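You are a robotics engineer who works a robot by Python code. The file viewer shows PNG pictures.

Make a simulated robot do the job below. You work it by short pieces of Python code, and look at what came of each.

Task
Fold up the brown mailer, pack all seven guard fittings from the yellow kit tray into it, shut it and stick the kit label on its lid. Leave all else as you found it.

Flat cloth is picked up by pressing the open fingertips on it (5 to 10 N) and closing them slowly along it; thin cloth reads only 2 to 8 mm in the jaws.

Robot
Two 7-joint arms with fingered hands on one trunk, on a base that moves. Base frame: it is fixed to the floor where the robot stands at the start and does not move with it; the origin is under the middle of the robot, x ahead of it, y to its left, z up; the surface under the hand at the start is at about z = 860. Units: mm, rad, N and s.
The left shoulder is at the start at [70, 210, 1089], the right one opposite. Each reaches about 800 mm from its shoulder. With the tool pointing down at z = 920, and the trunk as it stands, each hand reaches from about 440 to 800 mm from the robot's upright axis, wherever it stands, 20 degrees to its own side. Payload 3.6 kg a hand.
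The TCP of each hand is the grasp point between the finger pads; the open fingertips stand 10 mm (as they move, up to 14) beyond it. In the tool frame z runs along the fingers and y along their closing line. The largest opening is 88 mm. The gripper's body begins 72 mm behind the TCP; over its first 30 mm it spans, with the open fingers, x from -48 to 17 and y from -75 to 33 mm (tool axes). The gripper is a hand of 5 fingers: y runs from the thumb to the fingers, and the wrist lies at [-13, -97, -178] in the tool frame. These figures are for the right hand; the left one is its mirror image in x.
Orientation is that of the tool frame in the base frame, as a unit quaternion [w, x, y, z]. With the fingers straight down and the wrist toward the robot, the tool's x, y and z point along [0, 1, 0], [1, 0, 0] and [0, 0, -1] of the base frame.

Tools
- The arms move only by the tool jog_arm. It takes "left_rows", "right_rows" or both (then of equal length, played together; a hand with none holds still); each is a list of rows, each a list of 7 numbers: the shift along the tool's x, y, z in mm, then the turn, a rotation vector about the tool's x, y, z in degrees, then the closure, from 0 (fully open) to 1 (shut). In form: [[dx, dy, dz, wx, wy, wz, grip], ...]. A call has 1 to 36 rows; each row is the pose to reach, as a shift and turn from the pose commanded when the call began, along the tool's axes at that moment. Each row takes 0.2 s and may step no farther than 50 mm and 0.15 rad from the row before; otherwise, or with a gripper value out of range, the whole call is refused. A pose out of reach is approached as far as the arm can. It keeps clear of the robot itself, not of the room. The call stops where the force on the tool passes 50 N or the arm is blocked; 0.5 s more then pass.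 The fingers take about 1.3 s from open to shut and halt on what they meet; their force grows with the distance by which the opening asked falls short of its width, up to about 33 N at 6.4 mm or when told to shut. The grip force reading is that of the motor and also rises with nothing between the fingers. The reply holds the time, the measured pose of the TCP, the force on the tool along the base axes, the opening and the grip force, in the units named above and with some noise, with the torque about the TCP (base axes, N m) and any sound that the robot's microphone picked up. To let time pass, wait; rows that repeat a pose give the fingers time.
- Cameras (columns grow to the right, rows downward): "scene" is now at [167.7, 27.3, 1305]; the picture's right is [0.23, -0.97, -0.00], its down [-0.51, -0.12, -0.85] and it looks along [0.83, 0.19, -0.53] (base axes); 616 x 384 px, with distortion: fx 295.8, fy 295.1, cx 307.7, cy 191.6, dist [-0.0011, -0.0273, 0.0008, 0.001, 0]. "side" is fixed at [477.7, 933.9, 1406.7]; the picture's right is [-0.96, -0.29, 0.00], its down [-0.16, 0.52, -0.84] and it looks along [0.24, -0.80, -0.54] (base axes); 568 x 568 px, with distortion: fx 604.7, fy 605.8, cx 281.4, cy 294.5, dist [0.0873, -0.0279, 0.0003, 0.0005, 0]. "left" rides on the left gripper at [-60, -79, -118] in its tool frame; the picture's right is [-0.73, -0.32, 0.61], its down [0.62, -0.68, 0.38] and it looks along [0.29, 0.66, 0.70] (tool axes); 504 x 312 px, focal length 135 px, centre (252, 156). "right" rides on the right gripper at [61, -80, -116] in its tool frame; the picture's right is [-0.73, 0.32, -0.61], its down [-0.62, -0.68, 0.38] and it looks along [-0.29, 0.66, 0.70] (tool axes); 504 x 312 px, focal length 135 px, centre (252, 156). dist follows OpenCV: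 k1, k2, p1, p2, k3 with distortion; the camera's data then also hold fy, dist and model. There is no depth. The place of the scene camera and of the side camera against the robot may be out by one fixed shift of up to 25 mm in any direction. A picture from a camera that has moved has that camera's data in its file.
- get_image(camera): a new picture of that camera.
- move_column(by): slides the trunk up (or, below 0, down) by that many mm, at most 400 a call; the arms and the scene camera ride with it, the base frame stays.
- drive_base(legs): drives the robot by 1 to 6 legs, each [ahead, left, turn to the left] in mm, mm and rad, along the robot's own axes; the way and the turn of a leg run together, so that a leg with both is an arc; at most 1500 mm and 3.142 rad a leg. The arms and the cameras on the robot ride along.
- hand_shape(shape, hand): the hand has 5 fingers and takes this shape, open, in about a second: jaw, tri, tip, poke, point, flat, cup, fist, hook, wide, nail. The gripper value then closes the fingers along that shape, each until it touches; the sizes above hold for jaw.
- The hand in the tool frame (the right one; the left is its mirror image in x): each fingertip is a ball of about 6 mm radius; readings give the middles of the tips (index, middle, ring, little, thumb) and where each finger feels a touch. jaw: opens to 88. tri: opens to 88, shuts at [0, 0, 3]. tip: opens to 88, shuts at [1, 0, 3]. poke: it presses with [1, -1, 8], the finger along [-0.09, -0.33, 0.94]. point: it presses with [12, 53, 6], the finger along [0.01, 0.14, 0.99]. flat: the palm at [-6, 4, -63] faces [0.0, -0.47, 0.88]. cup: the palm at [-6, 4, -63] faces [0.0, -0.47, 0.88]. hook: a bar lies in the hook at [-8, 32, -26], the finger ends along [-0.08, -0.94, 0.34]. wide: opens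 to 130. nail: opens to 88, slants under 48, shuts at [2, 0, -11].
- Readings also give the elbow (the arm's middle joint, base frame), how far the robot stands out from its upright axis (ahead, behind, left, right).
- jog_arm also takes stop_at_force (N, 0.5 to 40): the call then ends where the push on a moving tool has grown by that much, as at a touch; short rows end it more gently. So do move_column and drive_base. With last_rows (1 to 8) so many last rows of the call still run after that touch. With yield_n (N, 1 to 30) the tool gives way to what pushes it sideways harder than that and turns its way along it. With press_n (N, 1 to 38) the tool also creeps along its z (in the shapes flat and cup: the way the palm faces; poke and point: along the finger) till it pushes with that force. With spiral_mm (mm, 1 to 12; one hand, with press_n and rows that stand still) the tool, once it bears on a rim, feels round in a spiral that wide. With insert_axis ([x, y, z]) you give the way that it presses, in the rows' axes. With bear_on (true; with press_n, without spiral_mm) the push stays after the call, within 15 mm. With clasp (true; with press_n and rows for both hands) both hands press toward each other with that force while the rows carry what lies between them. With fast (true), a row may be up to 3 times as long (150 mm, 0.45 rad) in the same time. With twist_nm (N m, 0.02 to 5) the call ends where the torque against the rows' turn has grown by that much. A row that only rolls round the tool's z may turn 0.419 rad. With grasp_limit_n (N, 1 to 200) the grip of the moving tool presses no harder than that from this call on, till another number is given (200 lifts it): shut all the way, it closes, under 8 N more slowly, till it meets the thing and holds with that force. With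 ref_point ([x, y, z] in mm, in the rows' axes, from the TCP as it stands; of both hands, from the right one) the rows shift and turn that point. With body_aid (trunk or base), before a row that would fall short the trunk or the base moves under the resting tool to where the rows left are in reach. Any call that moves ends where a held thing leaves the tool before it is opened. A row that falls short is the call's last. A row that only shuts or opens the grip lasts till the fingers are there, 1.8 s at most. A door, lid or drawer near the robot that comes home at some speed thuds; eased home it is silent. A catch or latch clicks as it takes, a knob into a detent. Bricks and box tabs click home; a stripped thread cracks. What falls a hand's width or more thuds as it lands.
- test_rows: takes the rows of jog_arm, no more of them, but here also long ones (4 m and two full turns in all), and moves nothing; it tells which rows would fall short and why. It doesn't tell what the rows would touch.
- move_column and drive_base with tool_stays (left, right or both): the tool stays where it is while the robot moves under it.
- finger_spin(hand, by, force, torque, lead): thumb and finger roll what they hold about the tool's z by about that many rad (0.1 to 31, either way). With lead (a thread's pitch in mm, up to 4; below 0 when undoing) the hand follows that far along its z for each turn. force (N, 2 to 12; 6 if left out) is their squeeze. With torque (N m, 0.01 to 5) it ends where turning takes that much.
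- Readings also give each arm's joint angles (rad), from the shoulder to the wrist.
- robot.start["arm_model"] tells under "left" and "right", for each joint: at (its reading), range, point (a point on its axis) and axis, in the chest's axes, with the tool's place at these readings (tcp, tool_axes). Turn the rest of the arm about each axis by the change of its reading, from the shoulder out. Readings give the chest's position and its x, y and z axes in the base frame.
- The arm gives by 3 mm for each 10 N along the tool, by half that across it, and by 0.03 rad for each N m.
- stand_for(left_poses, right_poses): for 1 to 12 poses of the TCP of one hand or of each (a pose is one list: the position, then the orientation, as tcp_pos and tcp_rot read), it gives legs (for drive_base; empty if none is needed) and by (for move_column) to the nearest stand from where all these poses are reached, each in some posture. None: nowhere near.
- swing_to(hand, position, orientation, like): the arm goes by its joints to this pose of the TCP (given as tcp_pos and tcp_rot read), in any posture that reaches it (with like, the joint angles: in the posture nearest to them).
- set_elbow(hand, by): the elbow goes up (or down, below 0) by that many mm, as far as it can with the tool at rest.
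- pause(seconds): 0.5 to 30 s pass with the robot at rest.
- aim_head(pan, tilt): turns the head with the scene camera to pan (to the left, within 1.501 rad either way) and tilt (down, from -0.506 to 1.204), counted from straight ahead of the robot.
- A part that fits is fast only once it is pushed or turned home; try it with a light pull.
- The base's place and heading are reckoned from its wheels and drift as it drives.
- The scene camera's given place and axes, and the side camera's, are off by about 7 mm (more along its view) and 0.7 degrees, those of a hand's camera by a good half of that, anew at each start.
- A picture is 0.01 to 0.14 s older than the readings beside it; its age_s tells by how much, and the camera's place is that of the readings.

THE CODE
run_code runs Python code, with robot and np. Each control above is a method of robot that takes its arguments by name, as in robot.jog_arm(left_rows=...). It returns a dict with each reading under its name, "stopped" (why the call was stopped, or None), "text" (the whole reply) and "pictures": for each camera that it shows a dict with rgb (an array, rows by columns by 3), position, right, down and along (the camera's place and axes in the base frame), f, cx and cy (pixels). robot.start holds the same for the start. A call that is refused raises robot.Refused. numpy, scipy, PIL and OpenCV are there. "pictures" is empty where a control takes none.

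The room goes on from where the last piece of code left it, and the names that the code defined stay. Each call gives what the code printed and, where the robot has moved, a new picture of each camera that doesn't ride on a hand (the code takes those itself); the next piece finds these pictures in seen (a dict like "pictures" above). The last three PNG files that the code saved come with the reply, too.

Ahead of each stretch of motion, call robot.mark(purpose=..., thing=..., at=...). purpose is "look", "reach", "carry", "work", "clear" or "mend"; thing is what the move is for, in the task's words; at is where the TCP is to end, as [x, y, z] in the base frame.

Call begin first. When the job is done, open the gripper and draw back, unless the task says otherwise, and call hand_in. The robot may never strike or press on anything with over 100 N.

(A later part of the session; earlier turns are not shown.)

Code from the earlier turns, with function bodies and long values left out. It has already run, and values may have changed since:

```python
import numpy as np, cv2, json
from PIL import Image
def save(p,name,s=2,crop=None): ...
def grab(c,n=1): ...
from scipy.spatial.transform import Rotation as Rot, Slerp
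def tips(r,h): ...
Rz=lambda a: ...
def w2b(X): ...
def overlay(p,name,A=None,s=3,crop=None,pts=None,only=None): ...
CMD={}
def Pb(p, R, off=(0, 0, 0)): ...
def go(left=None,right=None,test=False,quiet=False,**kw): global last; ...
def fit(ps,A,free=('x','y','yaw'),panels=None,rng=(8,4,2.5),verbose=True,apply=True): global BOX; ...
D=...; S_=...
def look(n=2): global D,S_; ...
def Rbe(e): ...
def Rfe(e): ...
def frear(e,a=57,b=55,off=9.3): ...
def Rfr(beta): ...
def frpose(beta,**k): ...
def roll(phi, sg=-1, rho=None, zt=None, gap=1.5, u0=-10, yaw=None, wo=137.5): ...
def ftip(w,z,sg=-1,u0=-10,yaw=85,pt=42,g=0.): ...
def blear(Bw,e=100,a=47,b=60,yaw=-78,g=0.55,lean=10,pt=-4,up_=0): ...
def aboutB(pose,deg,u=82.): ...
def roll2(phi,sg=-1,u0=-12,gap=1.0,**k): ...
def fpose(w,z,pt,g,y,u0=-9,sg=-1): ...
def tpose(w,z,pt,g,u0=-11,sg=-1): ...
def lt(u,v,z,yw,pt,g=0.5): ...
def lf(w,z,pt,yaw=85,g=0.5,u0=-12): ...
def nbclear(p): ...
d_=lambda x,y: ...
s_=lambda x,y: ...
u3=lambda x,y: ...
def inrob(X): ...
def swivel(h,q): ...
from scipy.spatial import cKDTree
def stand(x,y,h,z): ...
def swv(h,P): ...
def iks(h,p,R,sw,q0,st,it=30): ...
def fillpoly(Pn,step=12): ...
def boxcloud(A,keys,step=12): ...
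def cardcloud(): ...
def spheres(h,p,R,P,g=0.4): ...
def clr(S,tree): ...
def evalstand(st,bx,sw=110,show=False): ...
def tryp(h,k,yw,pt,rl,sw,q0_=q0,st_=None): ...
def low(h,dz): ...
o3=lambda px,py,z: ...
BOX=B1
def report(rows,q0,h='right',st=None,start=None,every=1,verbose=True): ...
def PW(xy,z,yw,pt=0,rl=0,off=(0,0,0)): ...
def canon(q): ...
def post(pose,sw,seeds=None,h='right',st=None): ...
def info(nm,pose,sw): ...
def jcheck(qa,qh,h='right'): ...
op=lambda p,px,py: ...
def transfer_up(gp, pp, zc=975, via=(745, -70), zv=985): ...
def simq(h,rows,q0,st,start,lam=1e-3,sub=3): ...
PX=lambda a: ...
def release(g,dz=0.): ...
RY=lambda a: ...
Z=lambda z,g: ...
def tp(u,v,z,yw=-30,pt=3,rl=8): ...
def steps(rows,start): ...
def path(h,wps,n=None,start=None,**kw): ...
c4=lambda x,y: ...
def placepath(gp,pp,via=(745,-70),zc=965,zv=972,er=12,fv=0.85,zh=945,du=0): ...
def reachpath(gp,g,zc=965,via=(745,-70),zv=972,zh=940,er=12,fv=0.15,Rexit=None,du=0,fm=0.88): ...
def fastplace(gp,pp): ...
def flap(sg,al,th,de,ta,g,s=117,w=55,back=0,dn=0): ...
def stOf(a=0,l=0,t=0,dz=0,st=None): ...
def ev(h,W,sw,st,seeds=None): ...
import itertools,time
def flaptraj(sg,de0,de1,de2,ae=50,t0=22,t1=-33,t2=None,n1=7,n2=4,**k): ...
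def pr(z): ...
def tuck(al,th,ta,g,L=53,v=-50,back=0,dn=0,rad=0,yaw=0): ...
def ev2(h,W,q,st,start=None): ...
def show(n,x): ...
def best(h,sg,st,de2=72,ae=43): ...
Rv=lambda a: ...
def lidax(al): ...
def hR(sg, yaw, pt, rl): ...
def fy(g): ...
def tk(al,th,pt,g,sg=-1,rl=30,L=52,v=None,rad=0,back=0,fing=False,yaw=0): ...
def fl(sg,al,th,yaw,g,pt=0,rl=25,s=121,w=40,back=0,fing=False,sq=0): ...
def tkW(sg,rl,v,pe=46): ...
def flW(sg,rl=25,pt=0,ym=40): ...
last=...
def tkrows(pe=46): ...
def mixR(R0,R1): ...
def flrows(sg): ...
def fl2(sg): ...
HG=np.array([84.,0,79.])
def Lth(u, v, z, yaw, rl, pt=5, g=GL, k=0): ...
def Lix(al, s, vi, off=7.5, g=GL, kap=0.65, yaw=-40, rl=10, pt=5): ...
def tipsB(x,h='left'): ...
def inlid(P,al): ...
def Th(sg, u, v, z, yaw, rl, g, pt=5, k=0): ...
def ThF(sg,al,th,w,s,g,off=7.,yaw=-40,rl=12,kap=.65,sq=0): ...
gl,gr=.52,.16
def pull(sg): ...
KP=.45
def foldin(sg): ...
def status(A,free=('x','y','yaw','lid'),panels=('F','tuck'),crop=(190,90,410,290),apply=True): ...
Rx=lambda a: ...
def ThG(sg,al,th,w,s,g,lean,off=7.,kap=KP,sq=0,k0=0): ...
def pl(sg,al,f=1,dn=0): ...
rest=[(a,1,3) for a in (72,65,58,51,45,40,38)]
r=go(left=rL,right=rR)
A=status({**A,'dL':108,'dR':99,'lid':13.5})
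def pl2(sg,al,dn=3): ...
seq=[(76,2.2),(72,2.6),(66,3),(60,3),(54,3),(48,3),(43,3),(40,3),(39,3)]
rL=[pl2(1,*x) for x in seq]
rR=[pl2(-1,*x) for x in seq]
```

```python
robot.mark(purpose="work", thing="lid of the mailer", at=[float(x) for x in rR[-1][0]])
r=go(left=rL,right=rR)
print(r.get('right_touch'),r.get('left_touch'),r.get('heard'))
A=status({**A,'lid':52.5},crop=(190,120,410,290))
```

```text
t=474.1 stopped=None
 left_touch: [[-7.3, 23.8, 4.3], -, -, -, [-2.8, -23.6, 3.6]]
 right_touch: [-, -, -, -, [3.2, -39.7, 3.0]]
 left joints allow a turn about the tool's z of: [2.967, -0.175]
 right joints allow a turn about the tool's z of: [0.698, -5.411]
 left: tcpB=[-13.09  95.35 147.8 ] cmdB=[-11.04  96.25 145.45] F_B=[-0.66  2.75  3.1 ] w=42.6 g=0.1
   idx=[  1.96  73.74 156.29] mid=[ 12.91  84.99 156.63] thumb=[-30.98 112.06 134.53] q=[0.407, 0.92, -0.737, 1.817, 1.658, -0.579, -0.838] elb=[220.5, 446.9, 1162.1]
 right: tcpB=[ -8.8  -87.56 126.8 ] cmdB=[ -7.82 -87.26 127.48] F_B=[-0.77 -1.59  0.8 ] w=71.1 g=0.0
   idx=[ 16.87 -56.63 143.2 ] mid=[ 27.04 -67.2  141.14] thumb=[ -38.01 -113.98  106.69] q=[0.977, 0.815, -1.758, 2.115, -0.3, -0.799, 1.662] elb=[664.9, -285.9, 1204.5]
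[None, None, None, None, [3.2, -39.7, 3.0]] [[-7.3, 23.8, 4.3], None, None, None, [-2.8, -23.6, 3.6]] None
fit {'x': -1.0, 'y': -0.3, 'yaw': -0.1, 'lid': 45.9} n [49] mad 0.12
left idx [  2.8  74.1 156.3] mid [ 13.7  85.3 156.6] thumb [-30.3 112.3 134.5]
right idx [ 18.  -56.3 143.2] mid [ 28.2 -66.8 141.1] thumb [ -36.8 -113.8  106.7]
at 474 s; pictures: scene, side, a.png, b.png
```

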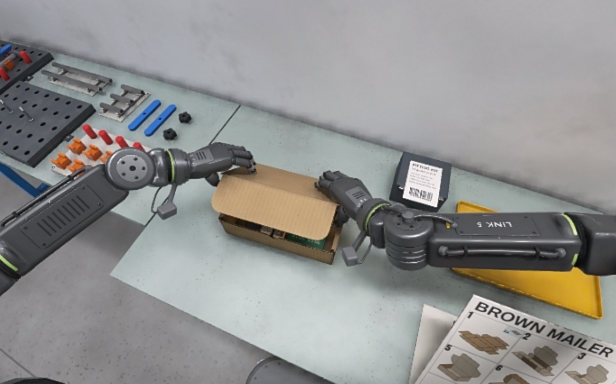

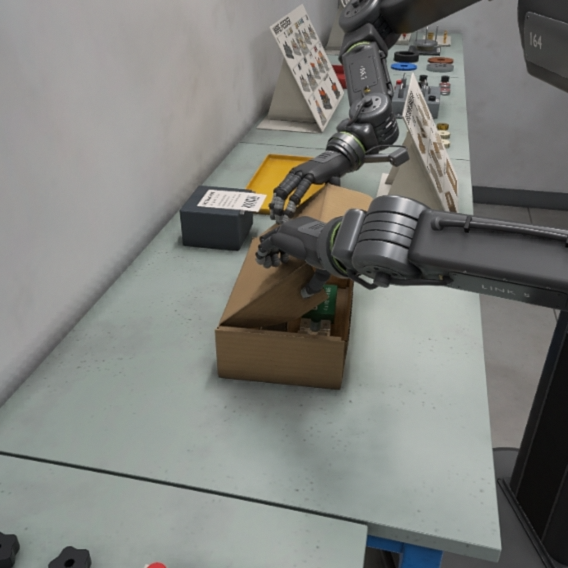

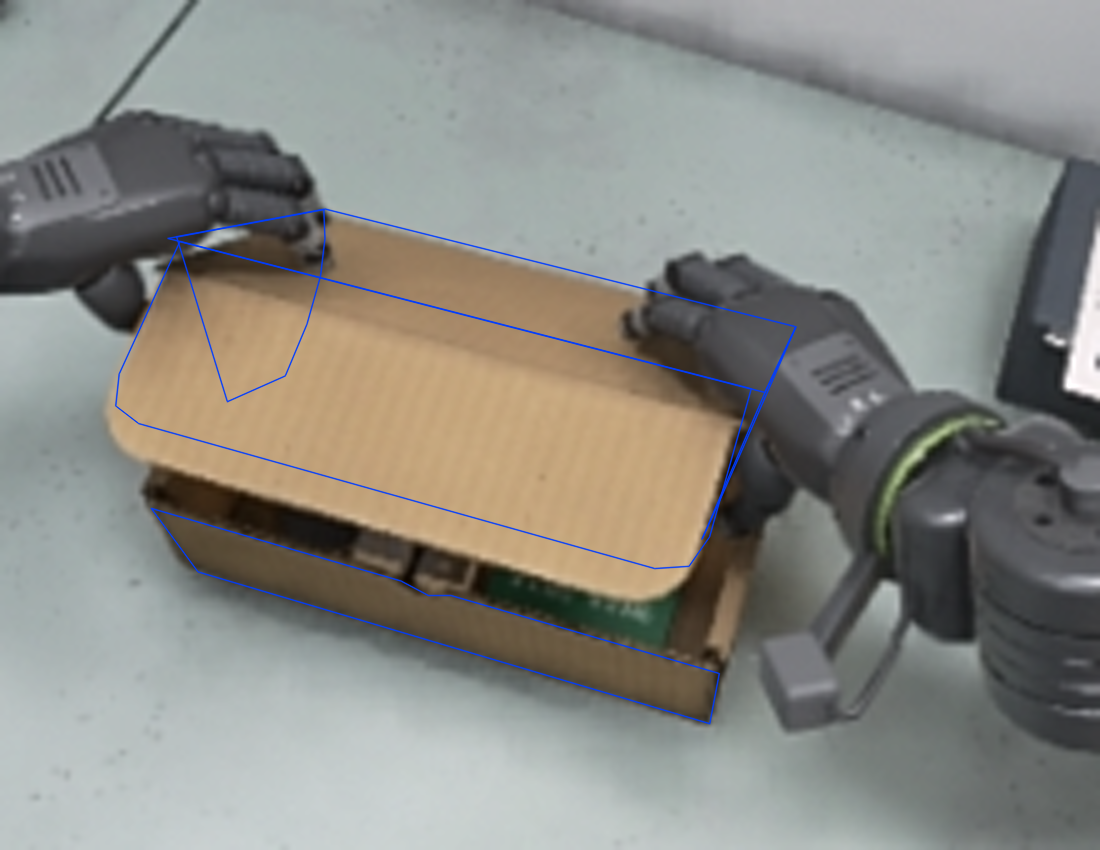

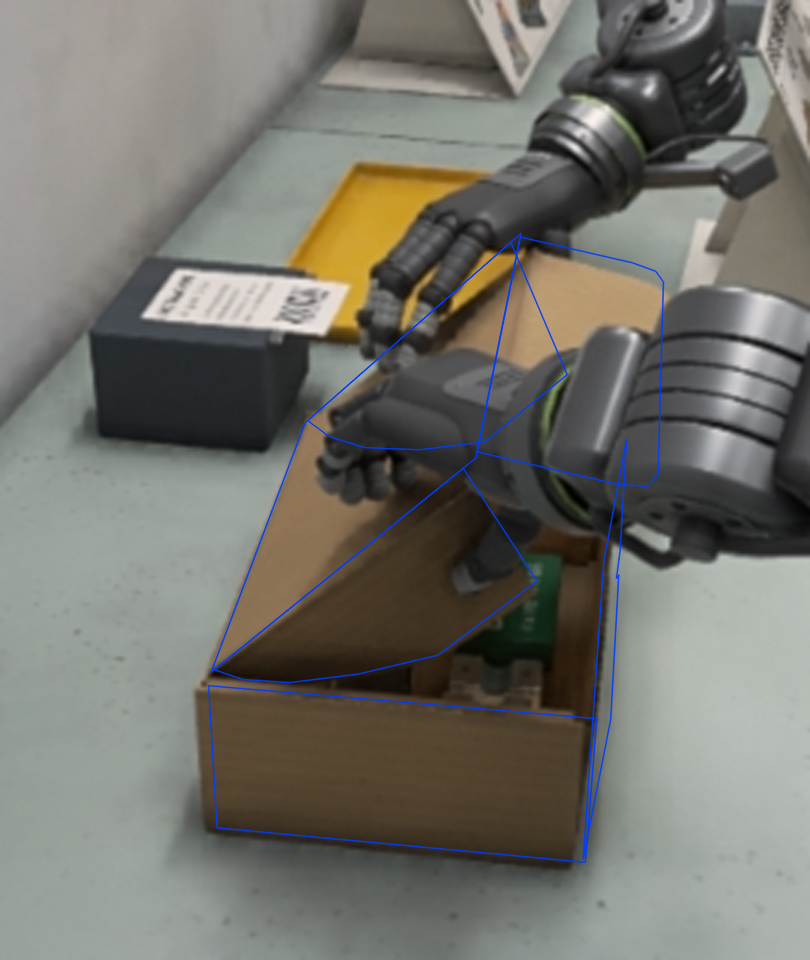

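```python
A=status({**A,'lid':52,'tuck':55},free=('x','y','yaw','lid','tuck'),crop=(190,120,410,290))
PL=grab('left',2); PR=grab('right',2)
Image.fromarray(np.vstack([overlay(PL,None,A,s=2,only=('lid','dL','tuck','F')),overlay(PR,None,A,s=2,only=('lid','dR','tuck','F'))])).save('c.png')
from scipy.optimize import brentq
def Tk(al,th,L,gap,off=7.,v=-18,g=gr,yaw=-15,rl=8,ret=False):
    es,en=lidax(al); t=np.radians(th); et=np.cos(t)*es+np.sin(t)*en; nf=np.sin(t)*es-np.cos(t)*en; P=HG+160*es+L*et+off*nf+[0,v,0]
    mk=lambda p:(*Pb(P,Rv(p)@hR(-1,yaw,0,rl),[0,-(fy(g)+.8),2.7]),g)
    def f(p):
        x=mk(p); return min(-(w2b(x[0]+x[1]@np.array(t_))-HG)@en for t_ in([5,fy(g),2.5],[-9,fy(g),3],[-23,fy(g),0]))-7-gap
    p=brentq(f,-40,70); return p if ret else mk(p)
print([round(Tk(*x,ret=True),1) for x in((39.5,55,58,8),(37,70,57,5),(34,85,55,4),(31,97,54,2.5),(29,105,53,0),(21.5,105,53,0))])
```

```text
fit {'x': -0.1, 'y': 0.1, 'yaw': -0.0, 'lid': 50.8, 'tuck': 43.2} n [51] mad 0.14
left idx [  2.8  74.  156.3] mid [ 13.7  85.3 156.6] thumb [-30.3 112.2 134.5]
right idx [ 18.1 -56.3 143.2] mid [ 28.3 -66.9 141.1] thumb [ -36.6 -113.8  106.7]
[5.0, 12.3, 17.6, 19.2, 17.0, 24.5]
at 474 s; pictures: a.png, b.png, c.png
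```

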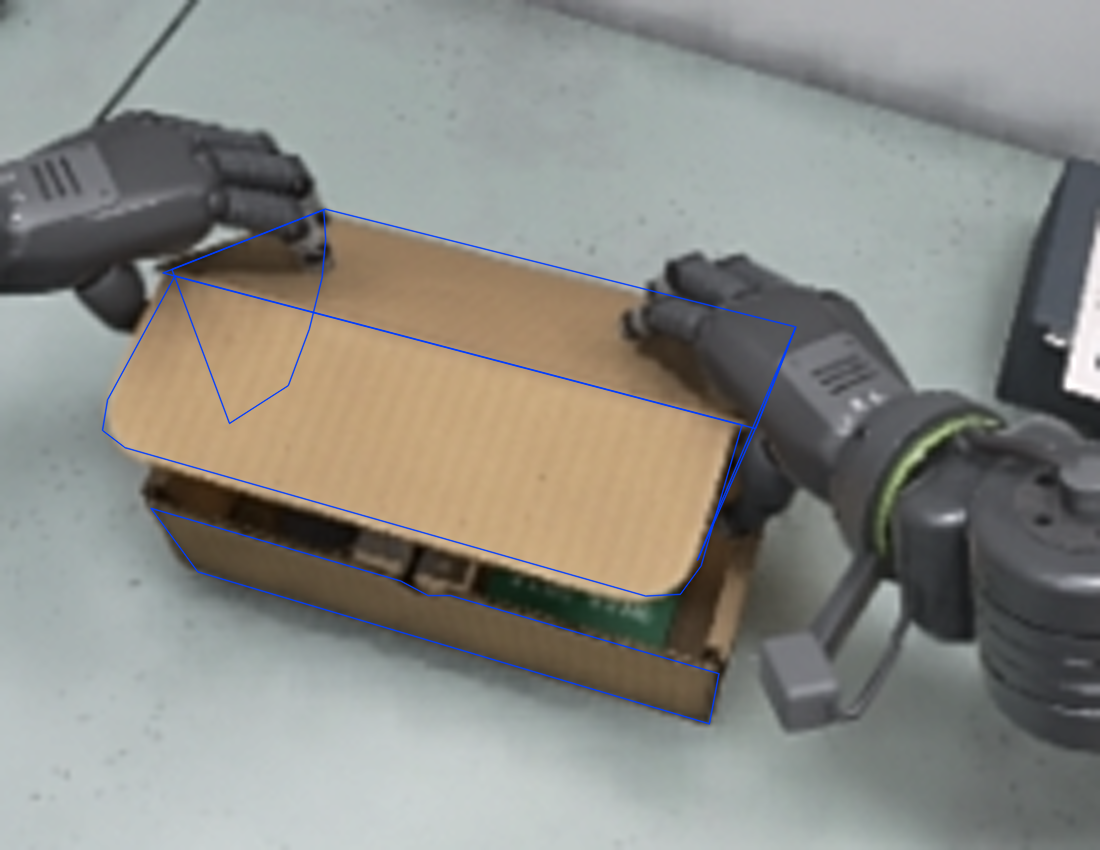

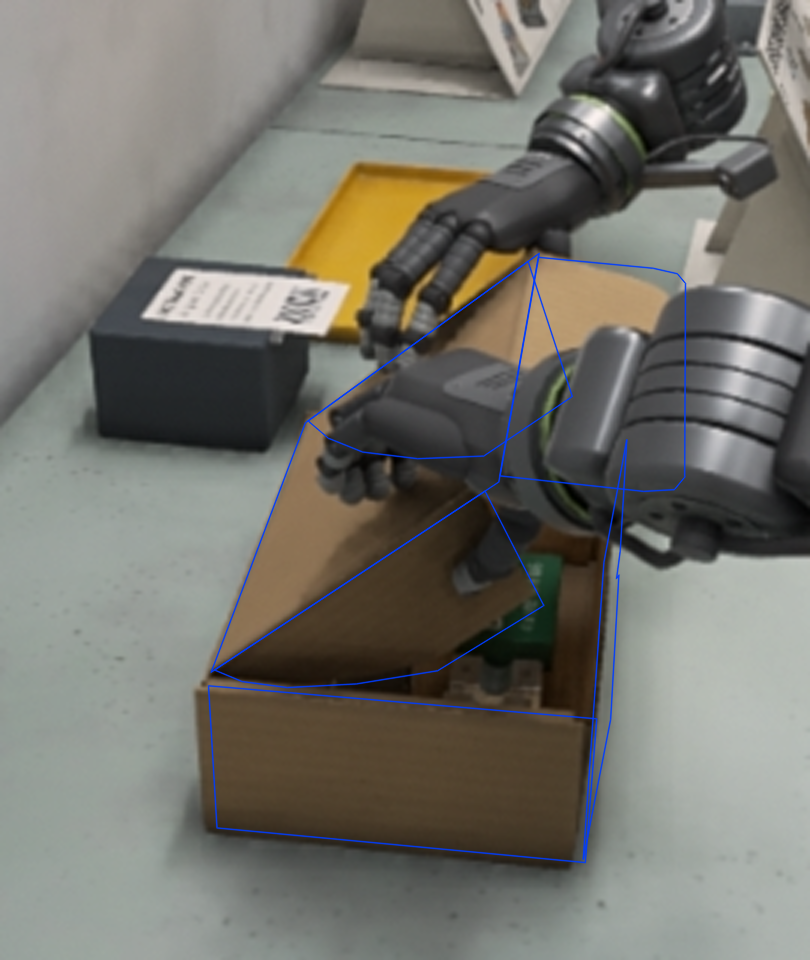

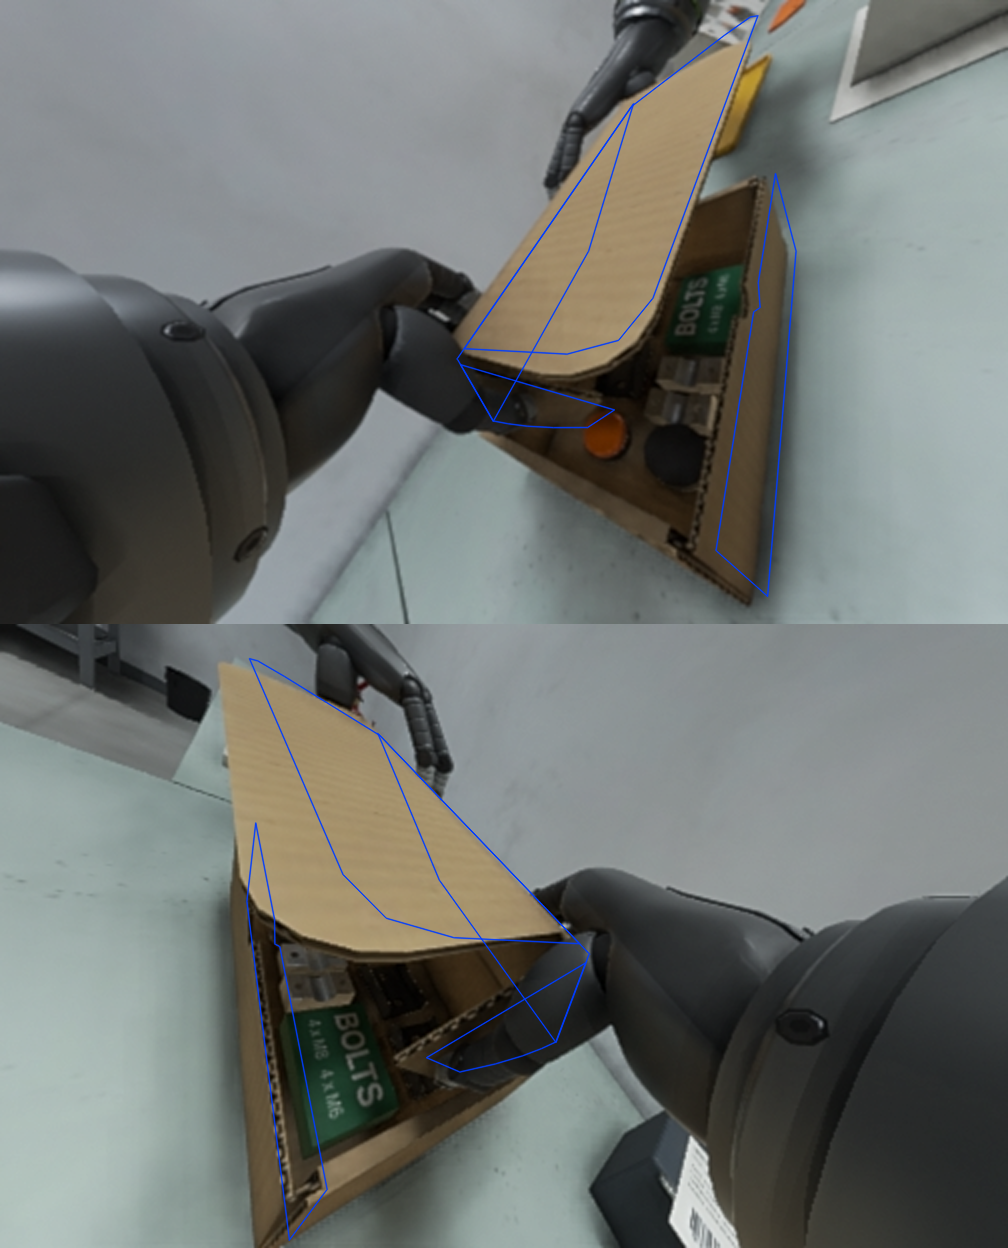

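```python
A['tuck']=54; LIDC=boxcloud({**A,'dL':108,'dR':92},('lid','tuck','dL','dR'),step=5); TL=cKDTree(LIDC)
def ThP(u,v,z,R,g): return (*Pb([u,v,z],R,[0,-(fy(g)+.8),2.7]),g)
R0=Rz(-BOX['yaw'])@CMD['right'][1]; pre=Tk(40.5,54,58,14,off=14); R1=Rz(-BOX['yaw'])@pre[1]; Rm=mixR(R0,R1)
WR=[ThP(-38,-126,114,R0,gr),ThP(-52,-136,160,Rm(.15),gr),ThP(-76,-115,200,Rm(.55),gr),ThP(-92,-50,197,Rm(.95),gr),pre]
rR=path('right',WR,v=30,w=.12)
qR=report(rR,last['right_joint angles'],every=2)
print([[round(float(TL.query(t)[0])) for t in tipsB(x,'right')] for x in rR])
def pl3(al): return ThG(1,al,108,29.5,120,gl,5,sq=1.5,kap=0,k0=KP*51+.8*(39-al))
SEQ=[(40.5,54,58,8),(40,60,58,6),(38.5,68,57,5),(36.5,77,56,4),(34.5,86,55,4),(32.5,94,54,3.5),(31,100,53.5,2),(30,104,53,1),(29.5,106,53,0)]
SEQ2=[(28,106,53,0),(25.5,106,53,0),(23,106,53,0),(22,106,53,0)]
cR=[Tk(*x) for x in SEQ+SEQ2]; cL=[pl3(x[0]-1.5) for x in SEQ+SEQ2]
report(cR,qR,start=rR[-1][:2],every=4); report(cL,last['left_joint angles'],h='left',every=6)
oR=simq('right',rR+cR,last['right_joint angles'],last,CMD['right']); aL=[(*CMD['left'],gl)]*len(rR)+cL; oL=simq('left',aL,last['left_joint angles'],last,CMD['left'])
def hh(aR,oR,aL,oL):
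    out=[]
    for x,a,y,b in zip(aR,oR,aL,oL):
        S1=spheres('right',*x[:2],a[2],x[2]); S2=spheres('left',*y[:2],b[2],y[2]); d=np.linalg.norm(S1[:,None,:3]-S2[None,:,:3],axis=2)-S1[:,None,3]-S2[None,:,3]; out.append((round(d.min()),*map(int,np.unravel_index(d.argmin(),d.shape))))
    return out
print(hh(rR+cR,oR,aL,oL))
print([tipsB(x,'right') for x in cR[-5::2]]); print([[inlid(t,s[0]) for t in tipsB(x)] for x,s in zip(cL[::4],(SEQ+SEQ2)[::4])], tipsB(cL[-1]))
```

```text
0 [673. 126. 995.] [ 0.98  0.84 -1.76  2.13 -0.3  -0.79  1.66] e0 sw88 card24(11) lid-1(24) wall31(24) disp146 dq0.03 d340
2 [ 665.  109. 1037.] [ 1.07  0.9  -1.76  2.31 -0.12 -0.94  1.6 ] e0 sw88 card51(12) lid16(24) wall76(24) disp173 dq0.12 d296
4 [ 648.  116. 1073.] [ 1.16  0.78 -1.69  2.41  0.15 -1.3   1.61] e0 sw83 card93(11) lid23(24) wall117(24) disp209 dq0.19 d269
6 [ 629.  154. 1072.] [ 1.69  0.37 -2.11  2.29  0.5  -1.38  2.19] e0 sw110 card171(11) lid28(24) wall123(24) disp229 dq0.26 d300
8 [ 614.  198. 1057.] [ 1.69  0.15 -2.09  2.11  0.68 -1.38  2.27] e0 sw112 card205(10) lid18(24) wall111(24) disp248 dq0.07 d346
9 [ 612.  206. 1053.] [ 1.69  0.12 -2.09  2.07  0.7  -1.37  2.27] e0 sw113 card207(3) lid14(24) wall106(24) disp251 dq0.03 d355
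=> emax 0.0 card 24 lid -1 wall 31 disp 146 dqmax 0.33 margin 0.03 d 269-355 sw_end 113 [ 1.69  0.12 -2.09  2.07  0.7  -1.37  2.27]
[[9, 7], [18, 16], [34, 21], [45, 20], [51, 22], [47, 27], [41, 27], [33, 25], [25, 18], [20, 13]]
0 [ 614.  206. 1044.] [ 1.68  0.13 -2.11  2.05  0.71 -1.33  2.27] e0 sw113 card205(10) lid7(24) wall99(24) disp244 dq0.05 d360
4 [ 619.  207. 1009.] [ 1.78 -0.2  -2.42  1.99  0.61 -1.38  2.65] e0 sw135 card205(11) lid-11(21) wall54(24) disp232 dq0.11 d374
8 [632. 209. 985.] [ 1.67 -0.12 -2.41  1.92  0.52 -1.38  2.56] e0 sw129 card188(10) lid-20(21) wall33(24) disp214 dq0.04 d391
12 [628. 209. 970.] [ 1.72 -0.39 -2.56  1.87  0.59 -1.41  2.82] e39 sw142 card206(11) lid-32(18) wall12(24) disp214 dq0.11 d402
=> emax 38.7 card 188 lid -32 wall 12 disp 214 dqmax 0.13 margin 0.00 d 360-402 sw_end 142 [ 1.72 -0.39 -2.56  1.87  0.59 -1.41  2.82]
0 [ 639.  315. 1008.] [ 0.41  0.91 -0.74  1.8   1.66 -0.59 -0.85] e0 sw69 card422(23) lid-4(24) wall52(24) disp303 dq0.02 d418
6 [630. 314. 991.] [ 0.26  0.89 -0.65  1.8   1.79 -0.5  -1.14] e0 sw68 card418(23) lid-17(18) wall32(24) disp303 dq0.05 d418
12 [624. 313. 974.] [ 0.11  0.8  -0.51  1.75  1.94 -0.5  -1.49] e0 sw62 card415(23) lid-21(18) wall12(24) disp302 dq0.04 d427
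=> emax 0.0 card 415 lid -24 wall 12 disp 302 dqmax 0.10 margin 0.71 d 417-427 sw_end 62 [ 0.11  0.8  -0.51  1.75  1.94 -0.5  -1.49]
[(134, 23, 23), (143, 23, 23), (153, 23, 23), (155, 23, 21), (151, 23, 21), (141, 23, 21), (116, 23, 21), (90, 23, 21), (72, 23, 21), (64, 23, 21), (63, 23, 23), (62, 23, 23), (60, 23, 23), (59, 23, 23), (58, 23, 23), (57, 23, 23), (57, 23, 23), (57, 23, 23), (58, 23, 23), (58, 23, 23), (58, 23, 23), (58, 23, 23), (58, 23, 23)]
[[[5.0, 9.0, 132.0], [-74.0, -18.0, 108.0]], [[1.0, 9.0, 126.0], [-76.0, -18.0, 97.0]], [[-2.0, 9.0, 121.0], [-77.0, -18.0, 87.0]]]
[[[110.0, -5.0, 75.0], [119.0, 33.0, 113.0]], [[109.0, -5.0, 75.0], [119.0, 33.0, 113.0]], [[109.0, -5.0, 75.0], [119.0, 33.0, 113.0]], [[108.0, -5.0, 75.0], [119.0, 33.0, 113.0]]] [[-14.0, 75.0, 124.0], [-39.0, 113.0, 93.0]]
at 474 s; pictures: none, as the robot has not moved
```

```python
def mkplan(K,verbose=False):
    g=K['g']; pre=Tk(40.5,54,58,14,off=14,**K); R1=Rz(-BOX['yaw'])@pre[1]; Rm=mixR(R0,R1)
    WR=[ThP(-38,-126,114,R0,gr),ThP(-52,-136,160,Rm(.15),gr),ThP(-78,-120,198,Rm(.6),(g+gr)/2),ThP(-93,K['v']-22,194,Rm(.97),g),pre]
    rR=path('right',WR,v=30,w=.12); cR=[Tk(*x,**K) for x in SEQ+SEQ2]; return rR,cR
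for yaw,rl,g,v in itertools.product((-25,-38),(12,22),(0.,),(-45,-70)):
    K=dict(yaw=yaw,rl=rl,g=g,v=v); rR,cR=mkplan(K); print(K,[round(Tk(*x,ret=True,**K)) for x in (SEQ[0],SEQ[4],SEQ[-1],SEQ2[-1])],tipsB(cR[-1],'right'))
    report(rR+cR,last['right_joint angles'],verbose=False)
```

```text
{'yaw': -25, 'rl': 12, 'g': 0.0, 'v': -45} [-1, 12, 12, 19] [[7.0, 2.0, 117.0], [-77.0, -45.0, 87.0]]
=> emax 0.0 card 24 lid -30 wall 12 disp 146 dqmax 0.19 margin 0.02 d 276-379 sw_end 89 [ 1.17  0.33 -2.    1.97  0.   -1.4   1.91]
{'yaw': -25, 'rl': 12, 'g': 0.0, 'v': -70} [-1, 12, 12, 19] [[7.0, -23.0, 117.0], [-77.0, -70.0, 87.0]]
=> emax 0.0 card 24 lid -30 wall 13 disp 146 dqmax 0.18 margin 0.02 d 276-363 sw_end 88 [ 1.14  0.42 -1.98  2.04 -0.05 -1.39  1.88]
{'yaw': -25, 'rl': 22, 'g': 0.0, 'v': -45} [-1, 11, 12, 19] [[7.0, 2.0, 118.0], [-77.0, -45.0, 87.0]]
=> emax 0.0 card 24 lid -34 wall 13 disp 146 dqmax 0.18 margin 0.14 d 277-373 sw_end 84 [ 1.06  0.47 -1.89  2.   -0.12 -1.19  1.91]
{'yaw': -25, 'rl': 22, 'g': 0.0, 'v': -70} [-1, 11, 12, 19] [[7.0, -23.0, 118.0], [-77.0, -70.0, 87.0]]
=> emax 0.0 card 24 lid -36 wall 13 disp 146 dqmax 0.18 margin 0.14 d 277-359 sw_end 84 [ 1.03  0.56 -1.87  2.06 -0.16 -1.17  1.89]
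{'yaw': -38, 'rl': 12, 'g': 0.0, 'v': -45} [8, 23, 21, 29] [[-10.0, 21.0, 124.0], [-77.0, -45.0, 87.0]]
=> emax 0.0 card 24 lid -30 wall 11 disp 146 dqmax 0.19 margin 0.04 d 273-376 sw_end 86 [ 1.12  0.34 -1.98  1.98 -0.15 -1.36  1.66]
{'yaw': -38, 'rl': 12, 'g': 0.0, 'v': -70} [8, 23, 21, 29] [[-10.0, -4.0, 124.0], [-77.0, -70.0, 87.0]]
=> emax 0.0 card 24 lid -30 wall 12 disp 146 dqmax 0.20 margin 0.04 d 273-361 sw_end 84 [ 1.08  0.43 -1.96  2.05 -0.2  -1.35  1.62]
{'yaw': -38, 'rl': 22, 'g': 0.0, 'v': -45} [7, 22, 20, 28] [[-10.0, 21.0, 124.0], [-77.0, -45.0, 87.0]]
=> emax 0.0 card 24 lid -31 wall 12 disp 146 dqmax 0.20 margin 0.14 d 278-372 sw_end 84 [ 1.06  0.46 -1.9   2.   -0.18 -1.12  1.69]
{'yaw': -38, 'rl': 22, 'g': 0.0, 'v': -70} [7, 22, 20, 28] [[-10.0, -4.0, 124.0], [-77.0, -70.0, 87.0]]
=> emax 0.0 card 24 lid -32 wall 13 disp 146 dqmax 0.20 margin 0.14 d 278-358 sw_end 84 [ 1.03  0.55 -1.88  2.06 -0.22 -1.1   1.67]
at 474 s; pictures: none, as the robot has not moved
```

```python
K=dict(yaw=-27,rl=21,g=0.04,v=-35); rR,cR=mkplan(K); report(rR+cR,last['right_joint angles'],verbose=False)
print([[round(float(TL.query(t)[0])) for t in tipsB(x,'right')] for x in rR])
robot.mark(purpose="reach", thing="tuck flap of the mailer's lid", at=[float(x) for x in rR[-1][0]])
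r=go(right=rR)
print(r.get('right_touch'),r.get('left_touch'),r.get('heard'),r['left_contact_force'])
A=status({**A},free=('x','y','yaw','lid'),crop=(190,120,410,290),apply=False)
PL=grab('left',2); save(PL,'c.png',3,(170,0,450,312))
```

```text
=> emax 0.0 card 24 lid -34 wall 13 disp 146 dqmax 0.20 margin 0.13 d 276-378 sw_end 84 [ 1.07  0.42 -1.9   1.98 -0.13 -1.23  1.88]
[[9, 7], [19, 17], [35, 22], [45, 20], [47, 25], [42, 26], [33, 24], [26, 18], [20, 13]]
t=477.4 stopped=None
 left_touch: [[-7.4, 24.4, 5.0], -, -, -, [-1.5, -23.7, 3.2]]
 right joints allow a turn about the tool's z of: [1.396, -4.538]
 right: tcpB=[-52.5 -15.1 189.5] cmdB=[-53.39 -13.6  187.83] F_B=[ 0.67 -0.21  0.9 ] w=84.7 g=0.1
   idx=[-13.51  12.12 190.14] mid=[ -5.97   0.42 185.27] thumb=[-96.66 -36.93 185.36] q=[1.197, 0.513, -1.656, 2.161, 0.44, -1.208, 1.733] elb=[698.2, -185.2, 1232.2]
None [[-7.4, 24.4, 5.0], None, None, None, [-1.5, -23.7, 3.2]] None [-0.1, 1.9, 3.1]
fit {'x': -0.1, 'y': -0.8, 'yaw': -0.1, 'lid': 46.4} n [48] mad 0.13
left idx [  2.9  74.1 155.9] mid [ 13.8  85.4 156.2] thumb [-29.  111.7 133.4]
right idx [-13.5  12.1 190.1] mid [ -6.    0.4 185.3] thumb [-96.7 -36.9 185.4]
at 477 s; pictures: scene, side, a.png, b.png, c.png
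```

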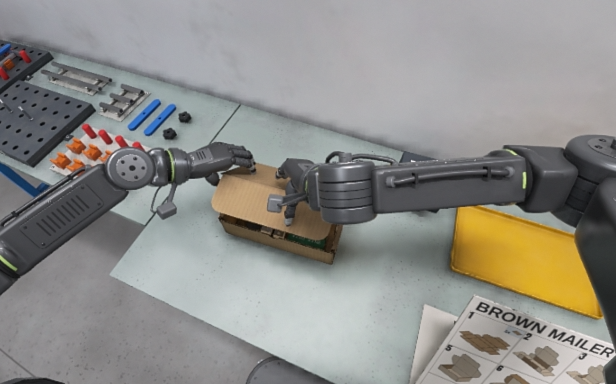

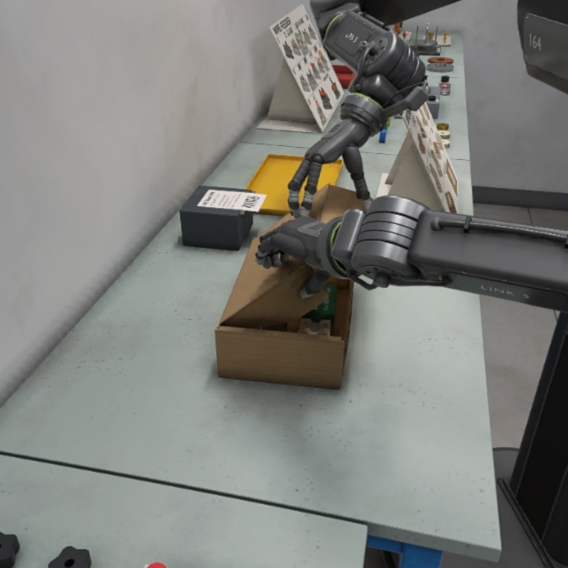

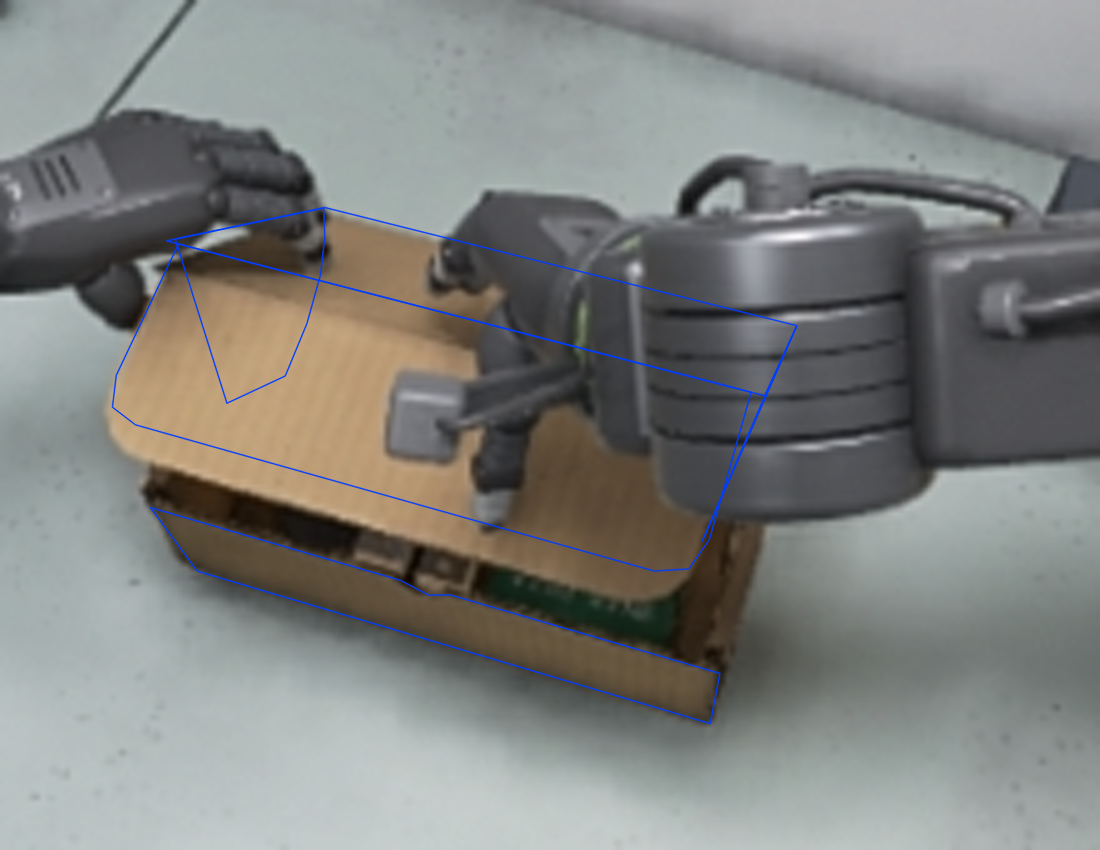

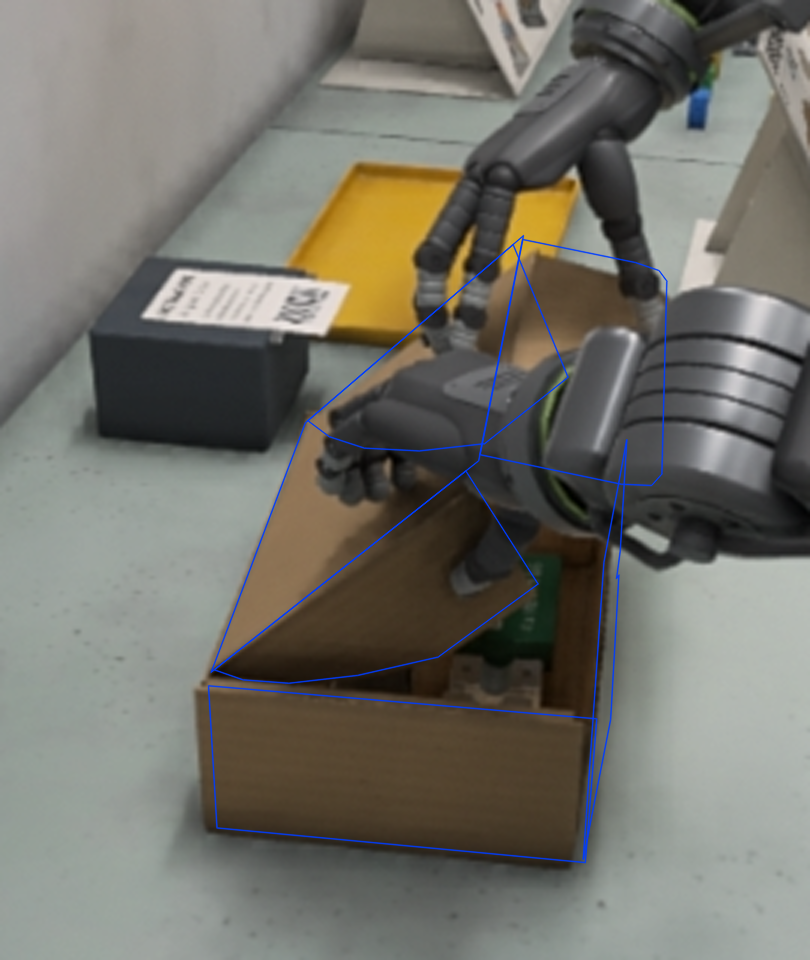

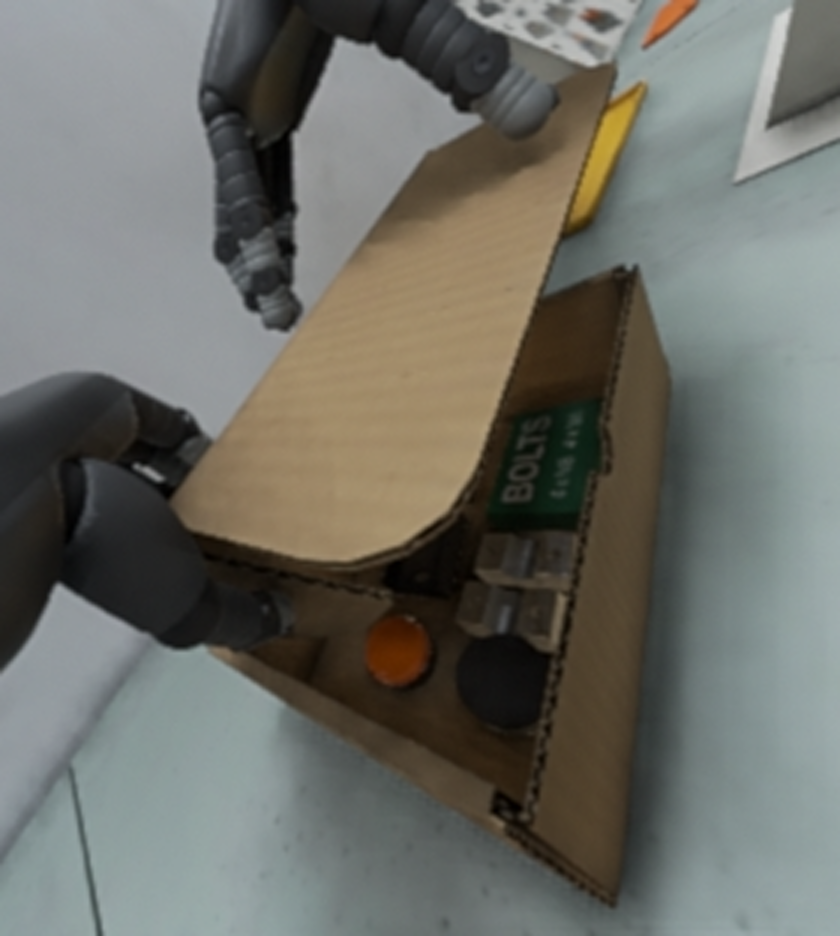

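```python
n=len(SEQ)
robot.mark(purpose="work", thing="tuck flap of the mailer's lid", at=[float(x) for x in cR[n-1][0]])
r=go(right=cR[:n],left=cL[:n])
print(r.get('right_touch'),r.get('left_touch'),r.get('heard'))
A=status({**A,'lid':62,'tuck':105},free=('x','y','yaw'),panels=('F',),crop=(190,120,410,290),apply=False)
PL=grab('left',2); PR=grab('right',2)
Image.fromarray(np.hstack([overlay(PL,None,None,s=3,crop=(200,30,450,312)),overlay(PR,None,None,s=3,crop=(50,30,300,312))])).save('c.png')
```

```text
t=480.0 stopped=None
 left_touch: [[-7.6, 24.5, 5.6], -, -, -, [-3.1, -23.3, 2.7]]
 right_touch: [-, -, -, -, [-3.6, -45.2, 2.9]]
 left joints allow a turn about the tool's z of: [4.189, -0.175]
 right joints allow a turn about the tool's z of: [0.349, -4.712]
 left: tcpB=[-23.81  97.24 125.3 ] cmdB=[-21.31  96.25 125.54] F_B=[0.97 1.56 0.6 ] w=41.9 g=0.0
   idx=[-10.17  75.68 135.98] mid=[  0.56  86.97 138.02] thumb=[-38.25 113.33 108.91] q=[0.218, 0.883, -0.623, 1.808, 1.813, -0.482, -1.199] elb=[192.0, 428.8, 1142.1]
 right: tcpB=[-32.87 -13.46 120.1 ] cmdB=[-32.27 -13.6  121.16] F_B=[-3.73 -1.11  1.  ] w=82.8 g=0.1
   idx=[  7.09  13.69 129.53] mid=[ 13.65   1.88 125.  ] thumb=[-75.47 -35.12 107.44] q=[1.075, 0.473, -1.796, 2.012, 0.047, -1.157, 1.799] elb=[682.2, -182.8, 1198.3]
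[None, None, None, None, [-3.6, -45.2, 2.9]] [[-7.6, 24.5, 5.6], None, None, None, [-3.1, -23.3, 2.7]] None
fit {'x': 5.1, 'y': 4.0, 'yaw': 1.2} n [29] mad 0.09
left idx [-10.2  75.7 136. ] mid [  0.6  87.  138. ] thumb [-38.2 113.3 108.9]
right idx [  7.1  13.7 129.5] mid [ 13.7   1.9 125. ] thumb [-75.5 -35.1 107.4]
at 480 s; pictures: scene, side, a.png, b.png, c.png
```

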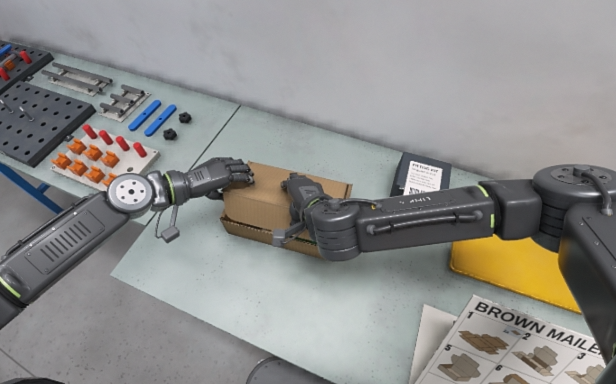

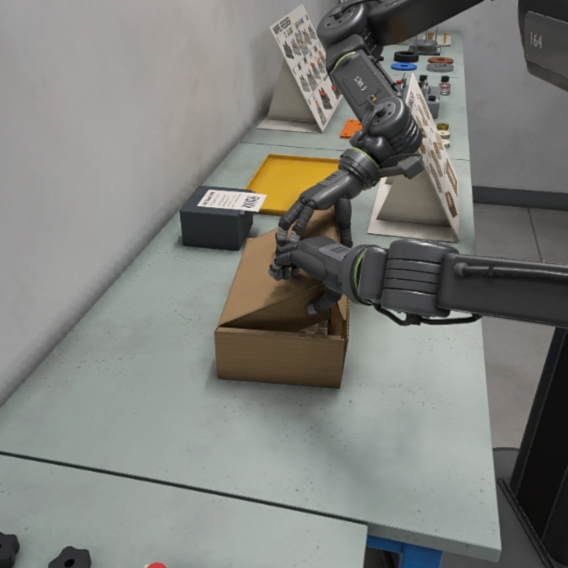

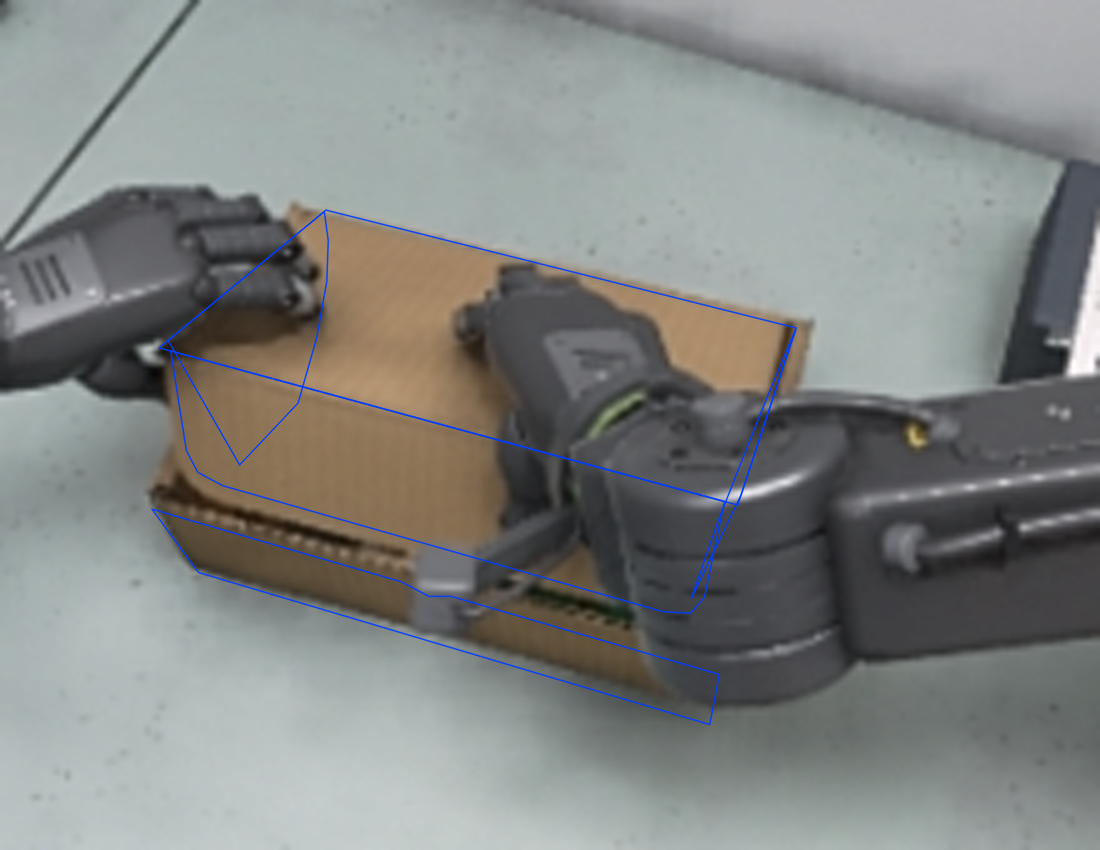

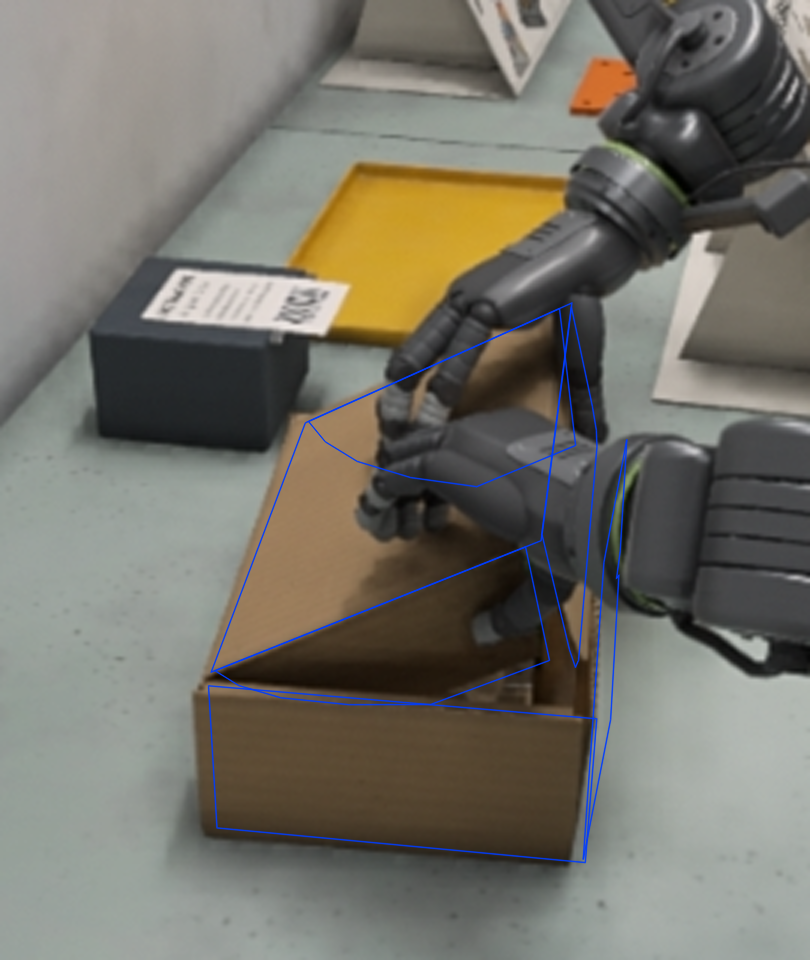

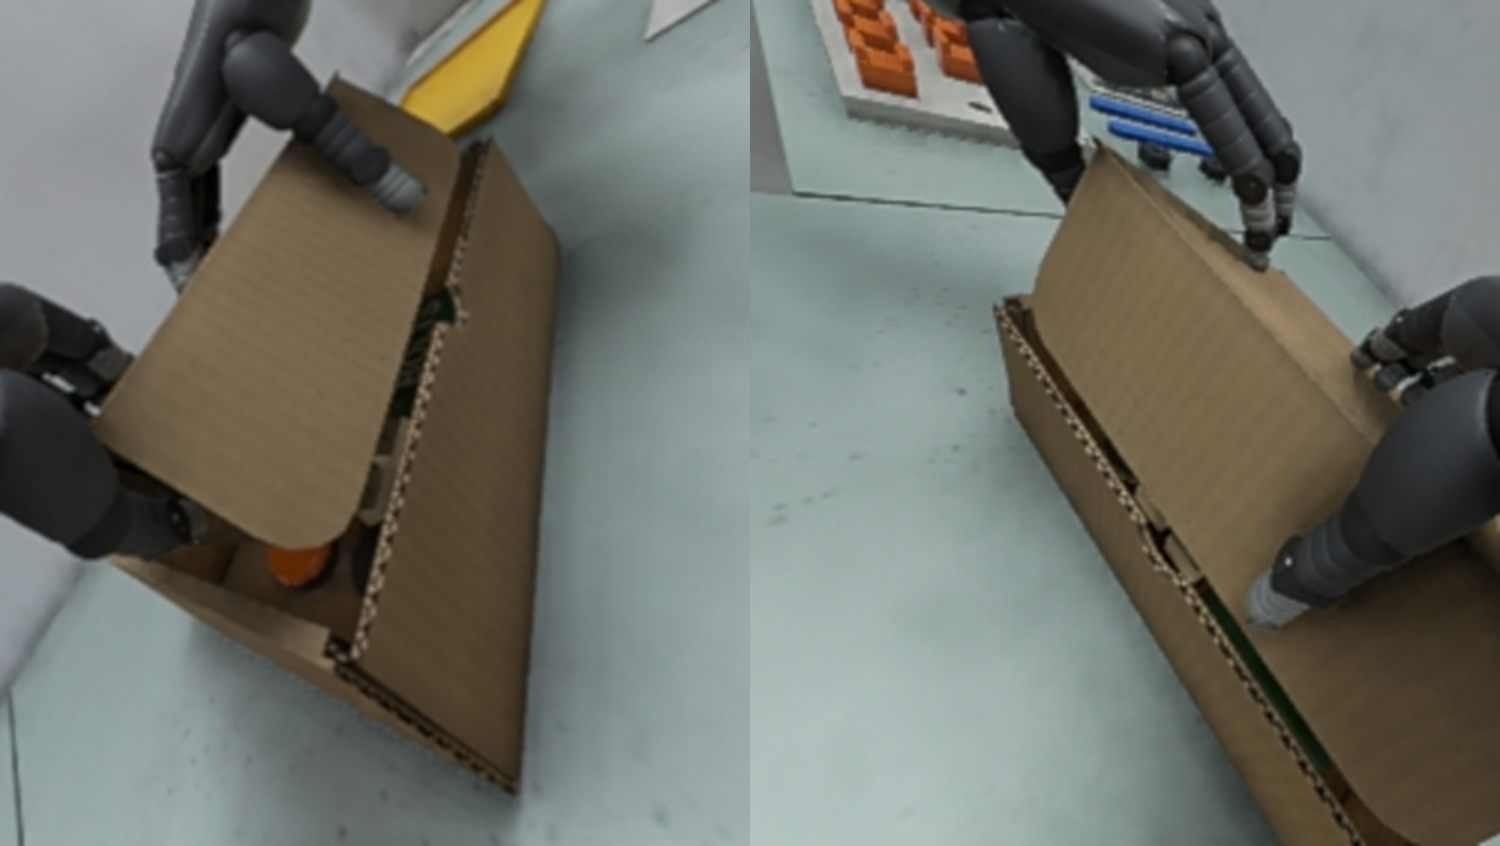

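```python
look(4)
save(D,'a.png',10,(310,270,370,360))
save(S_,'b.png',10,(212,195,330,255))
PL=grab('left',3); save(PL,'c.png',8,(280,120,400,270))
```

```text
at 480 s; pictures: a.png, b.png, c.png
```

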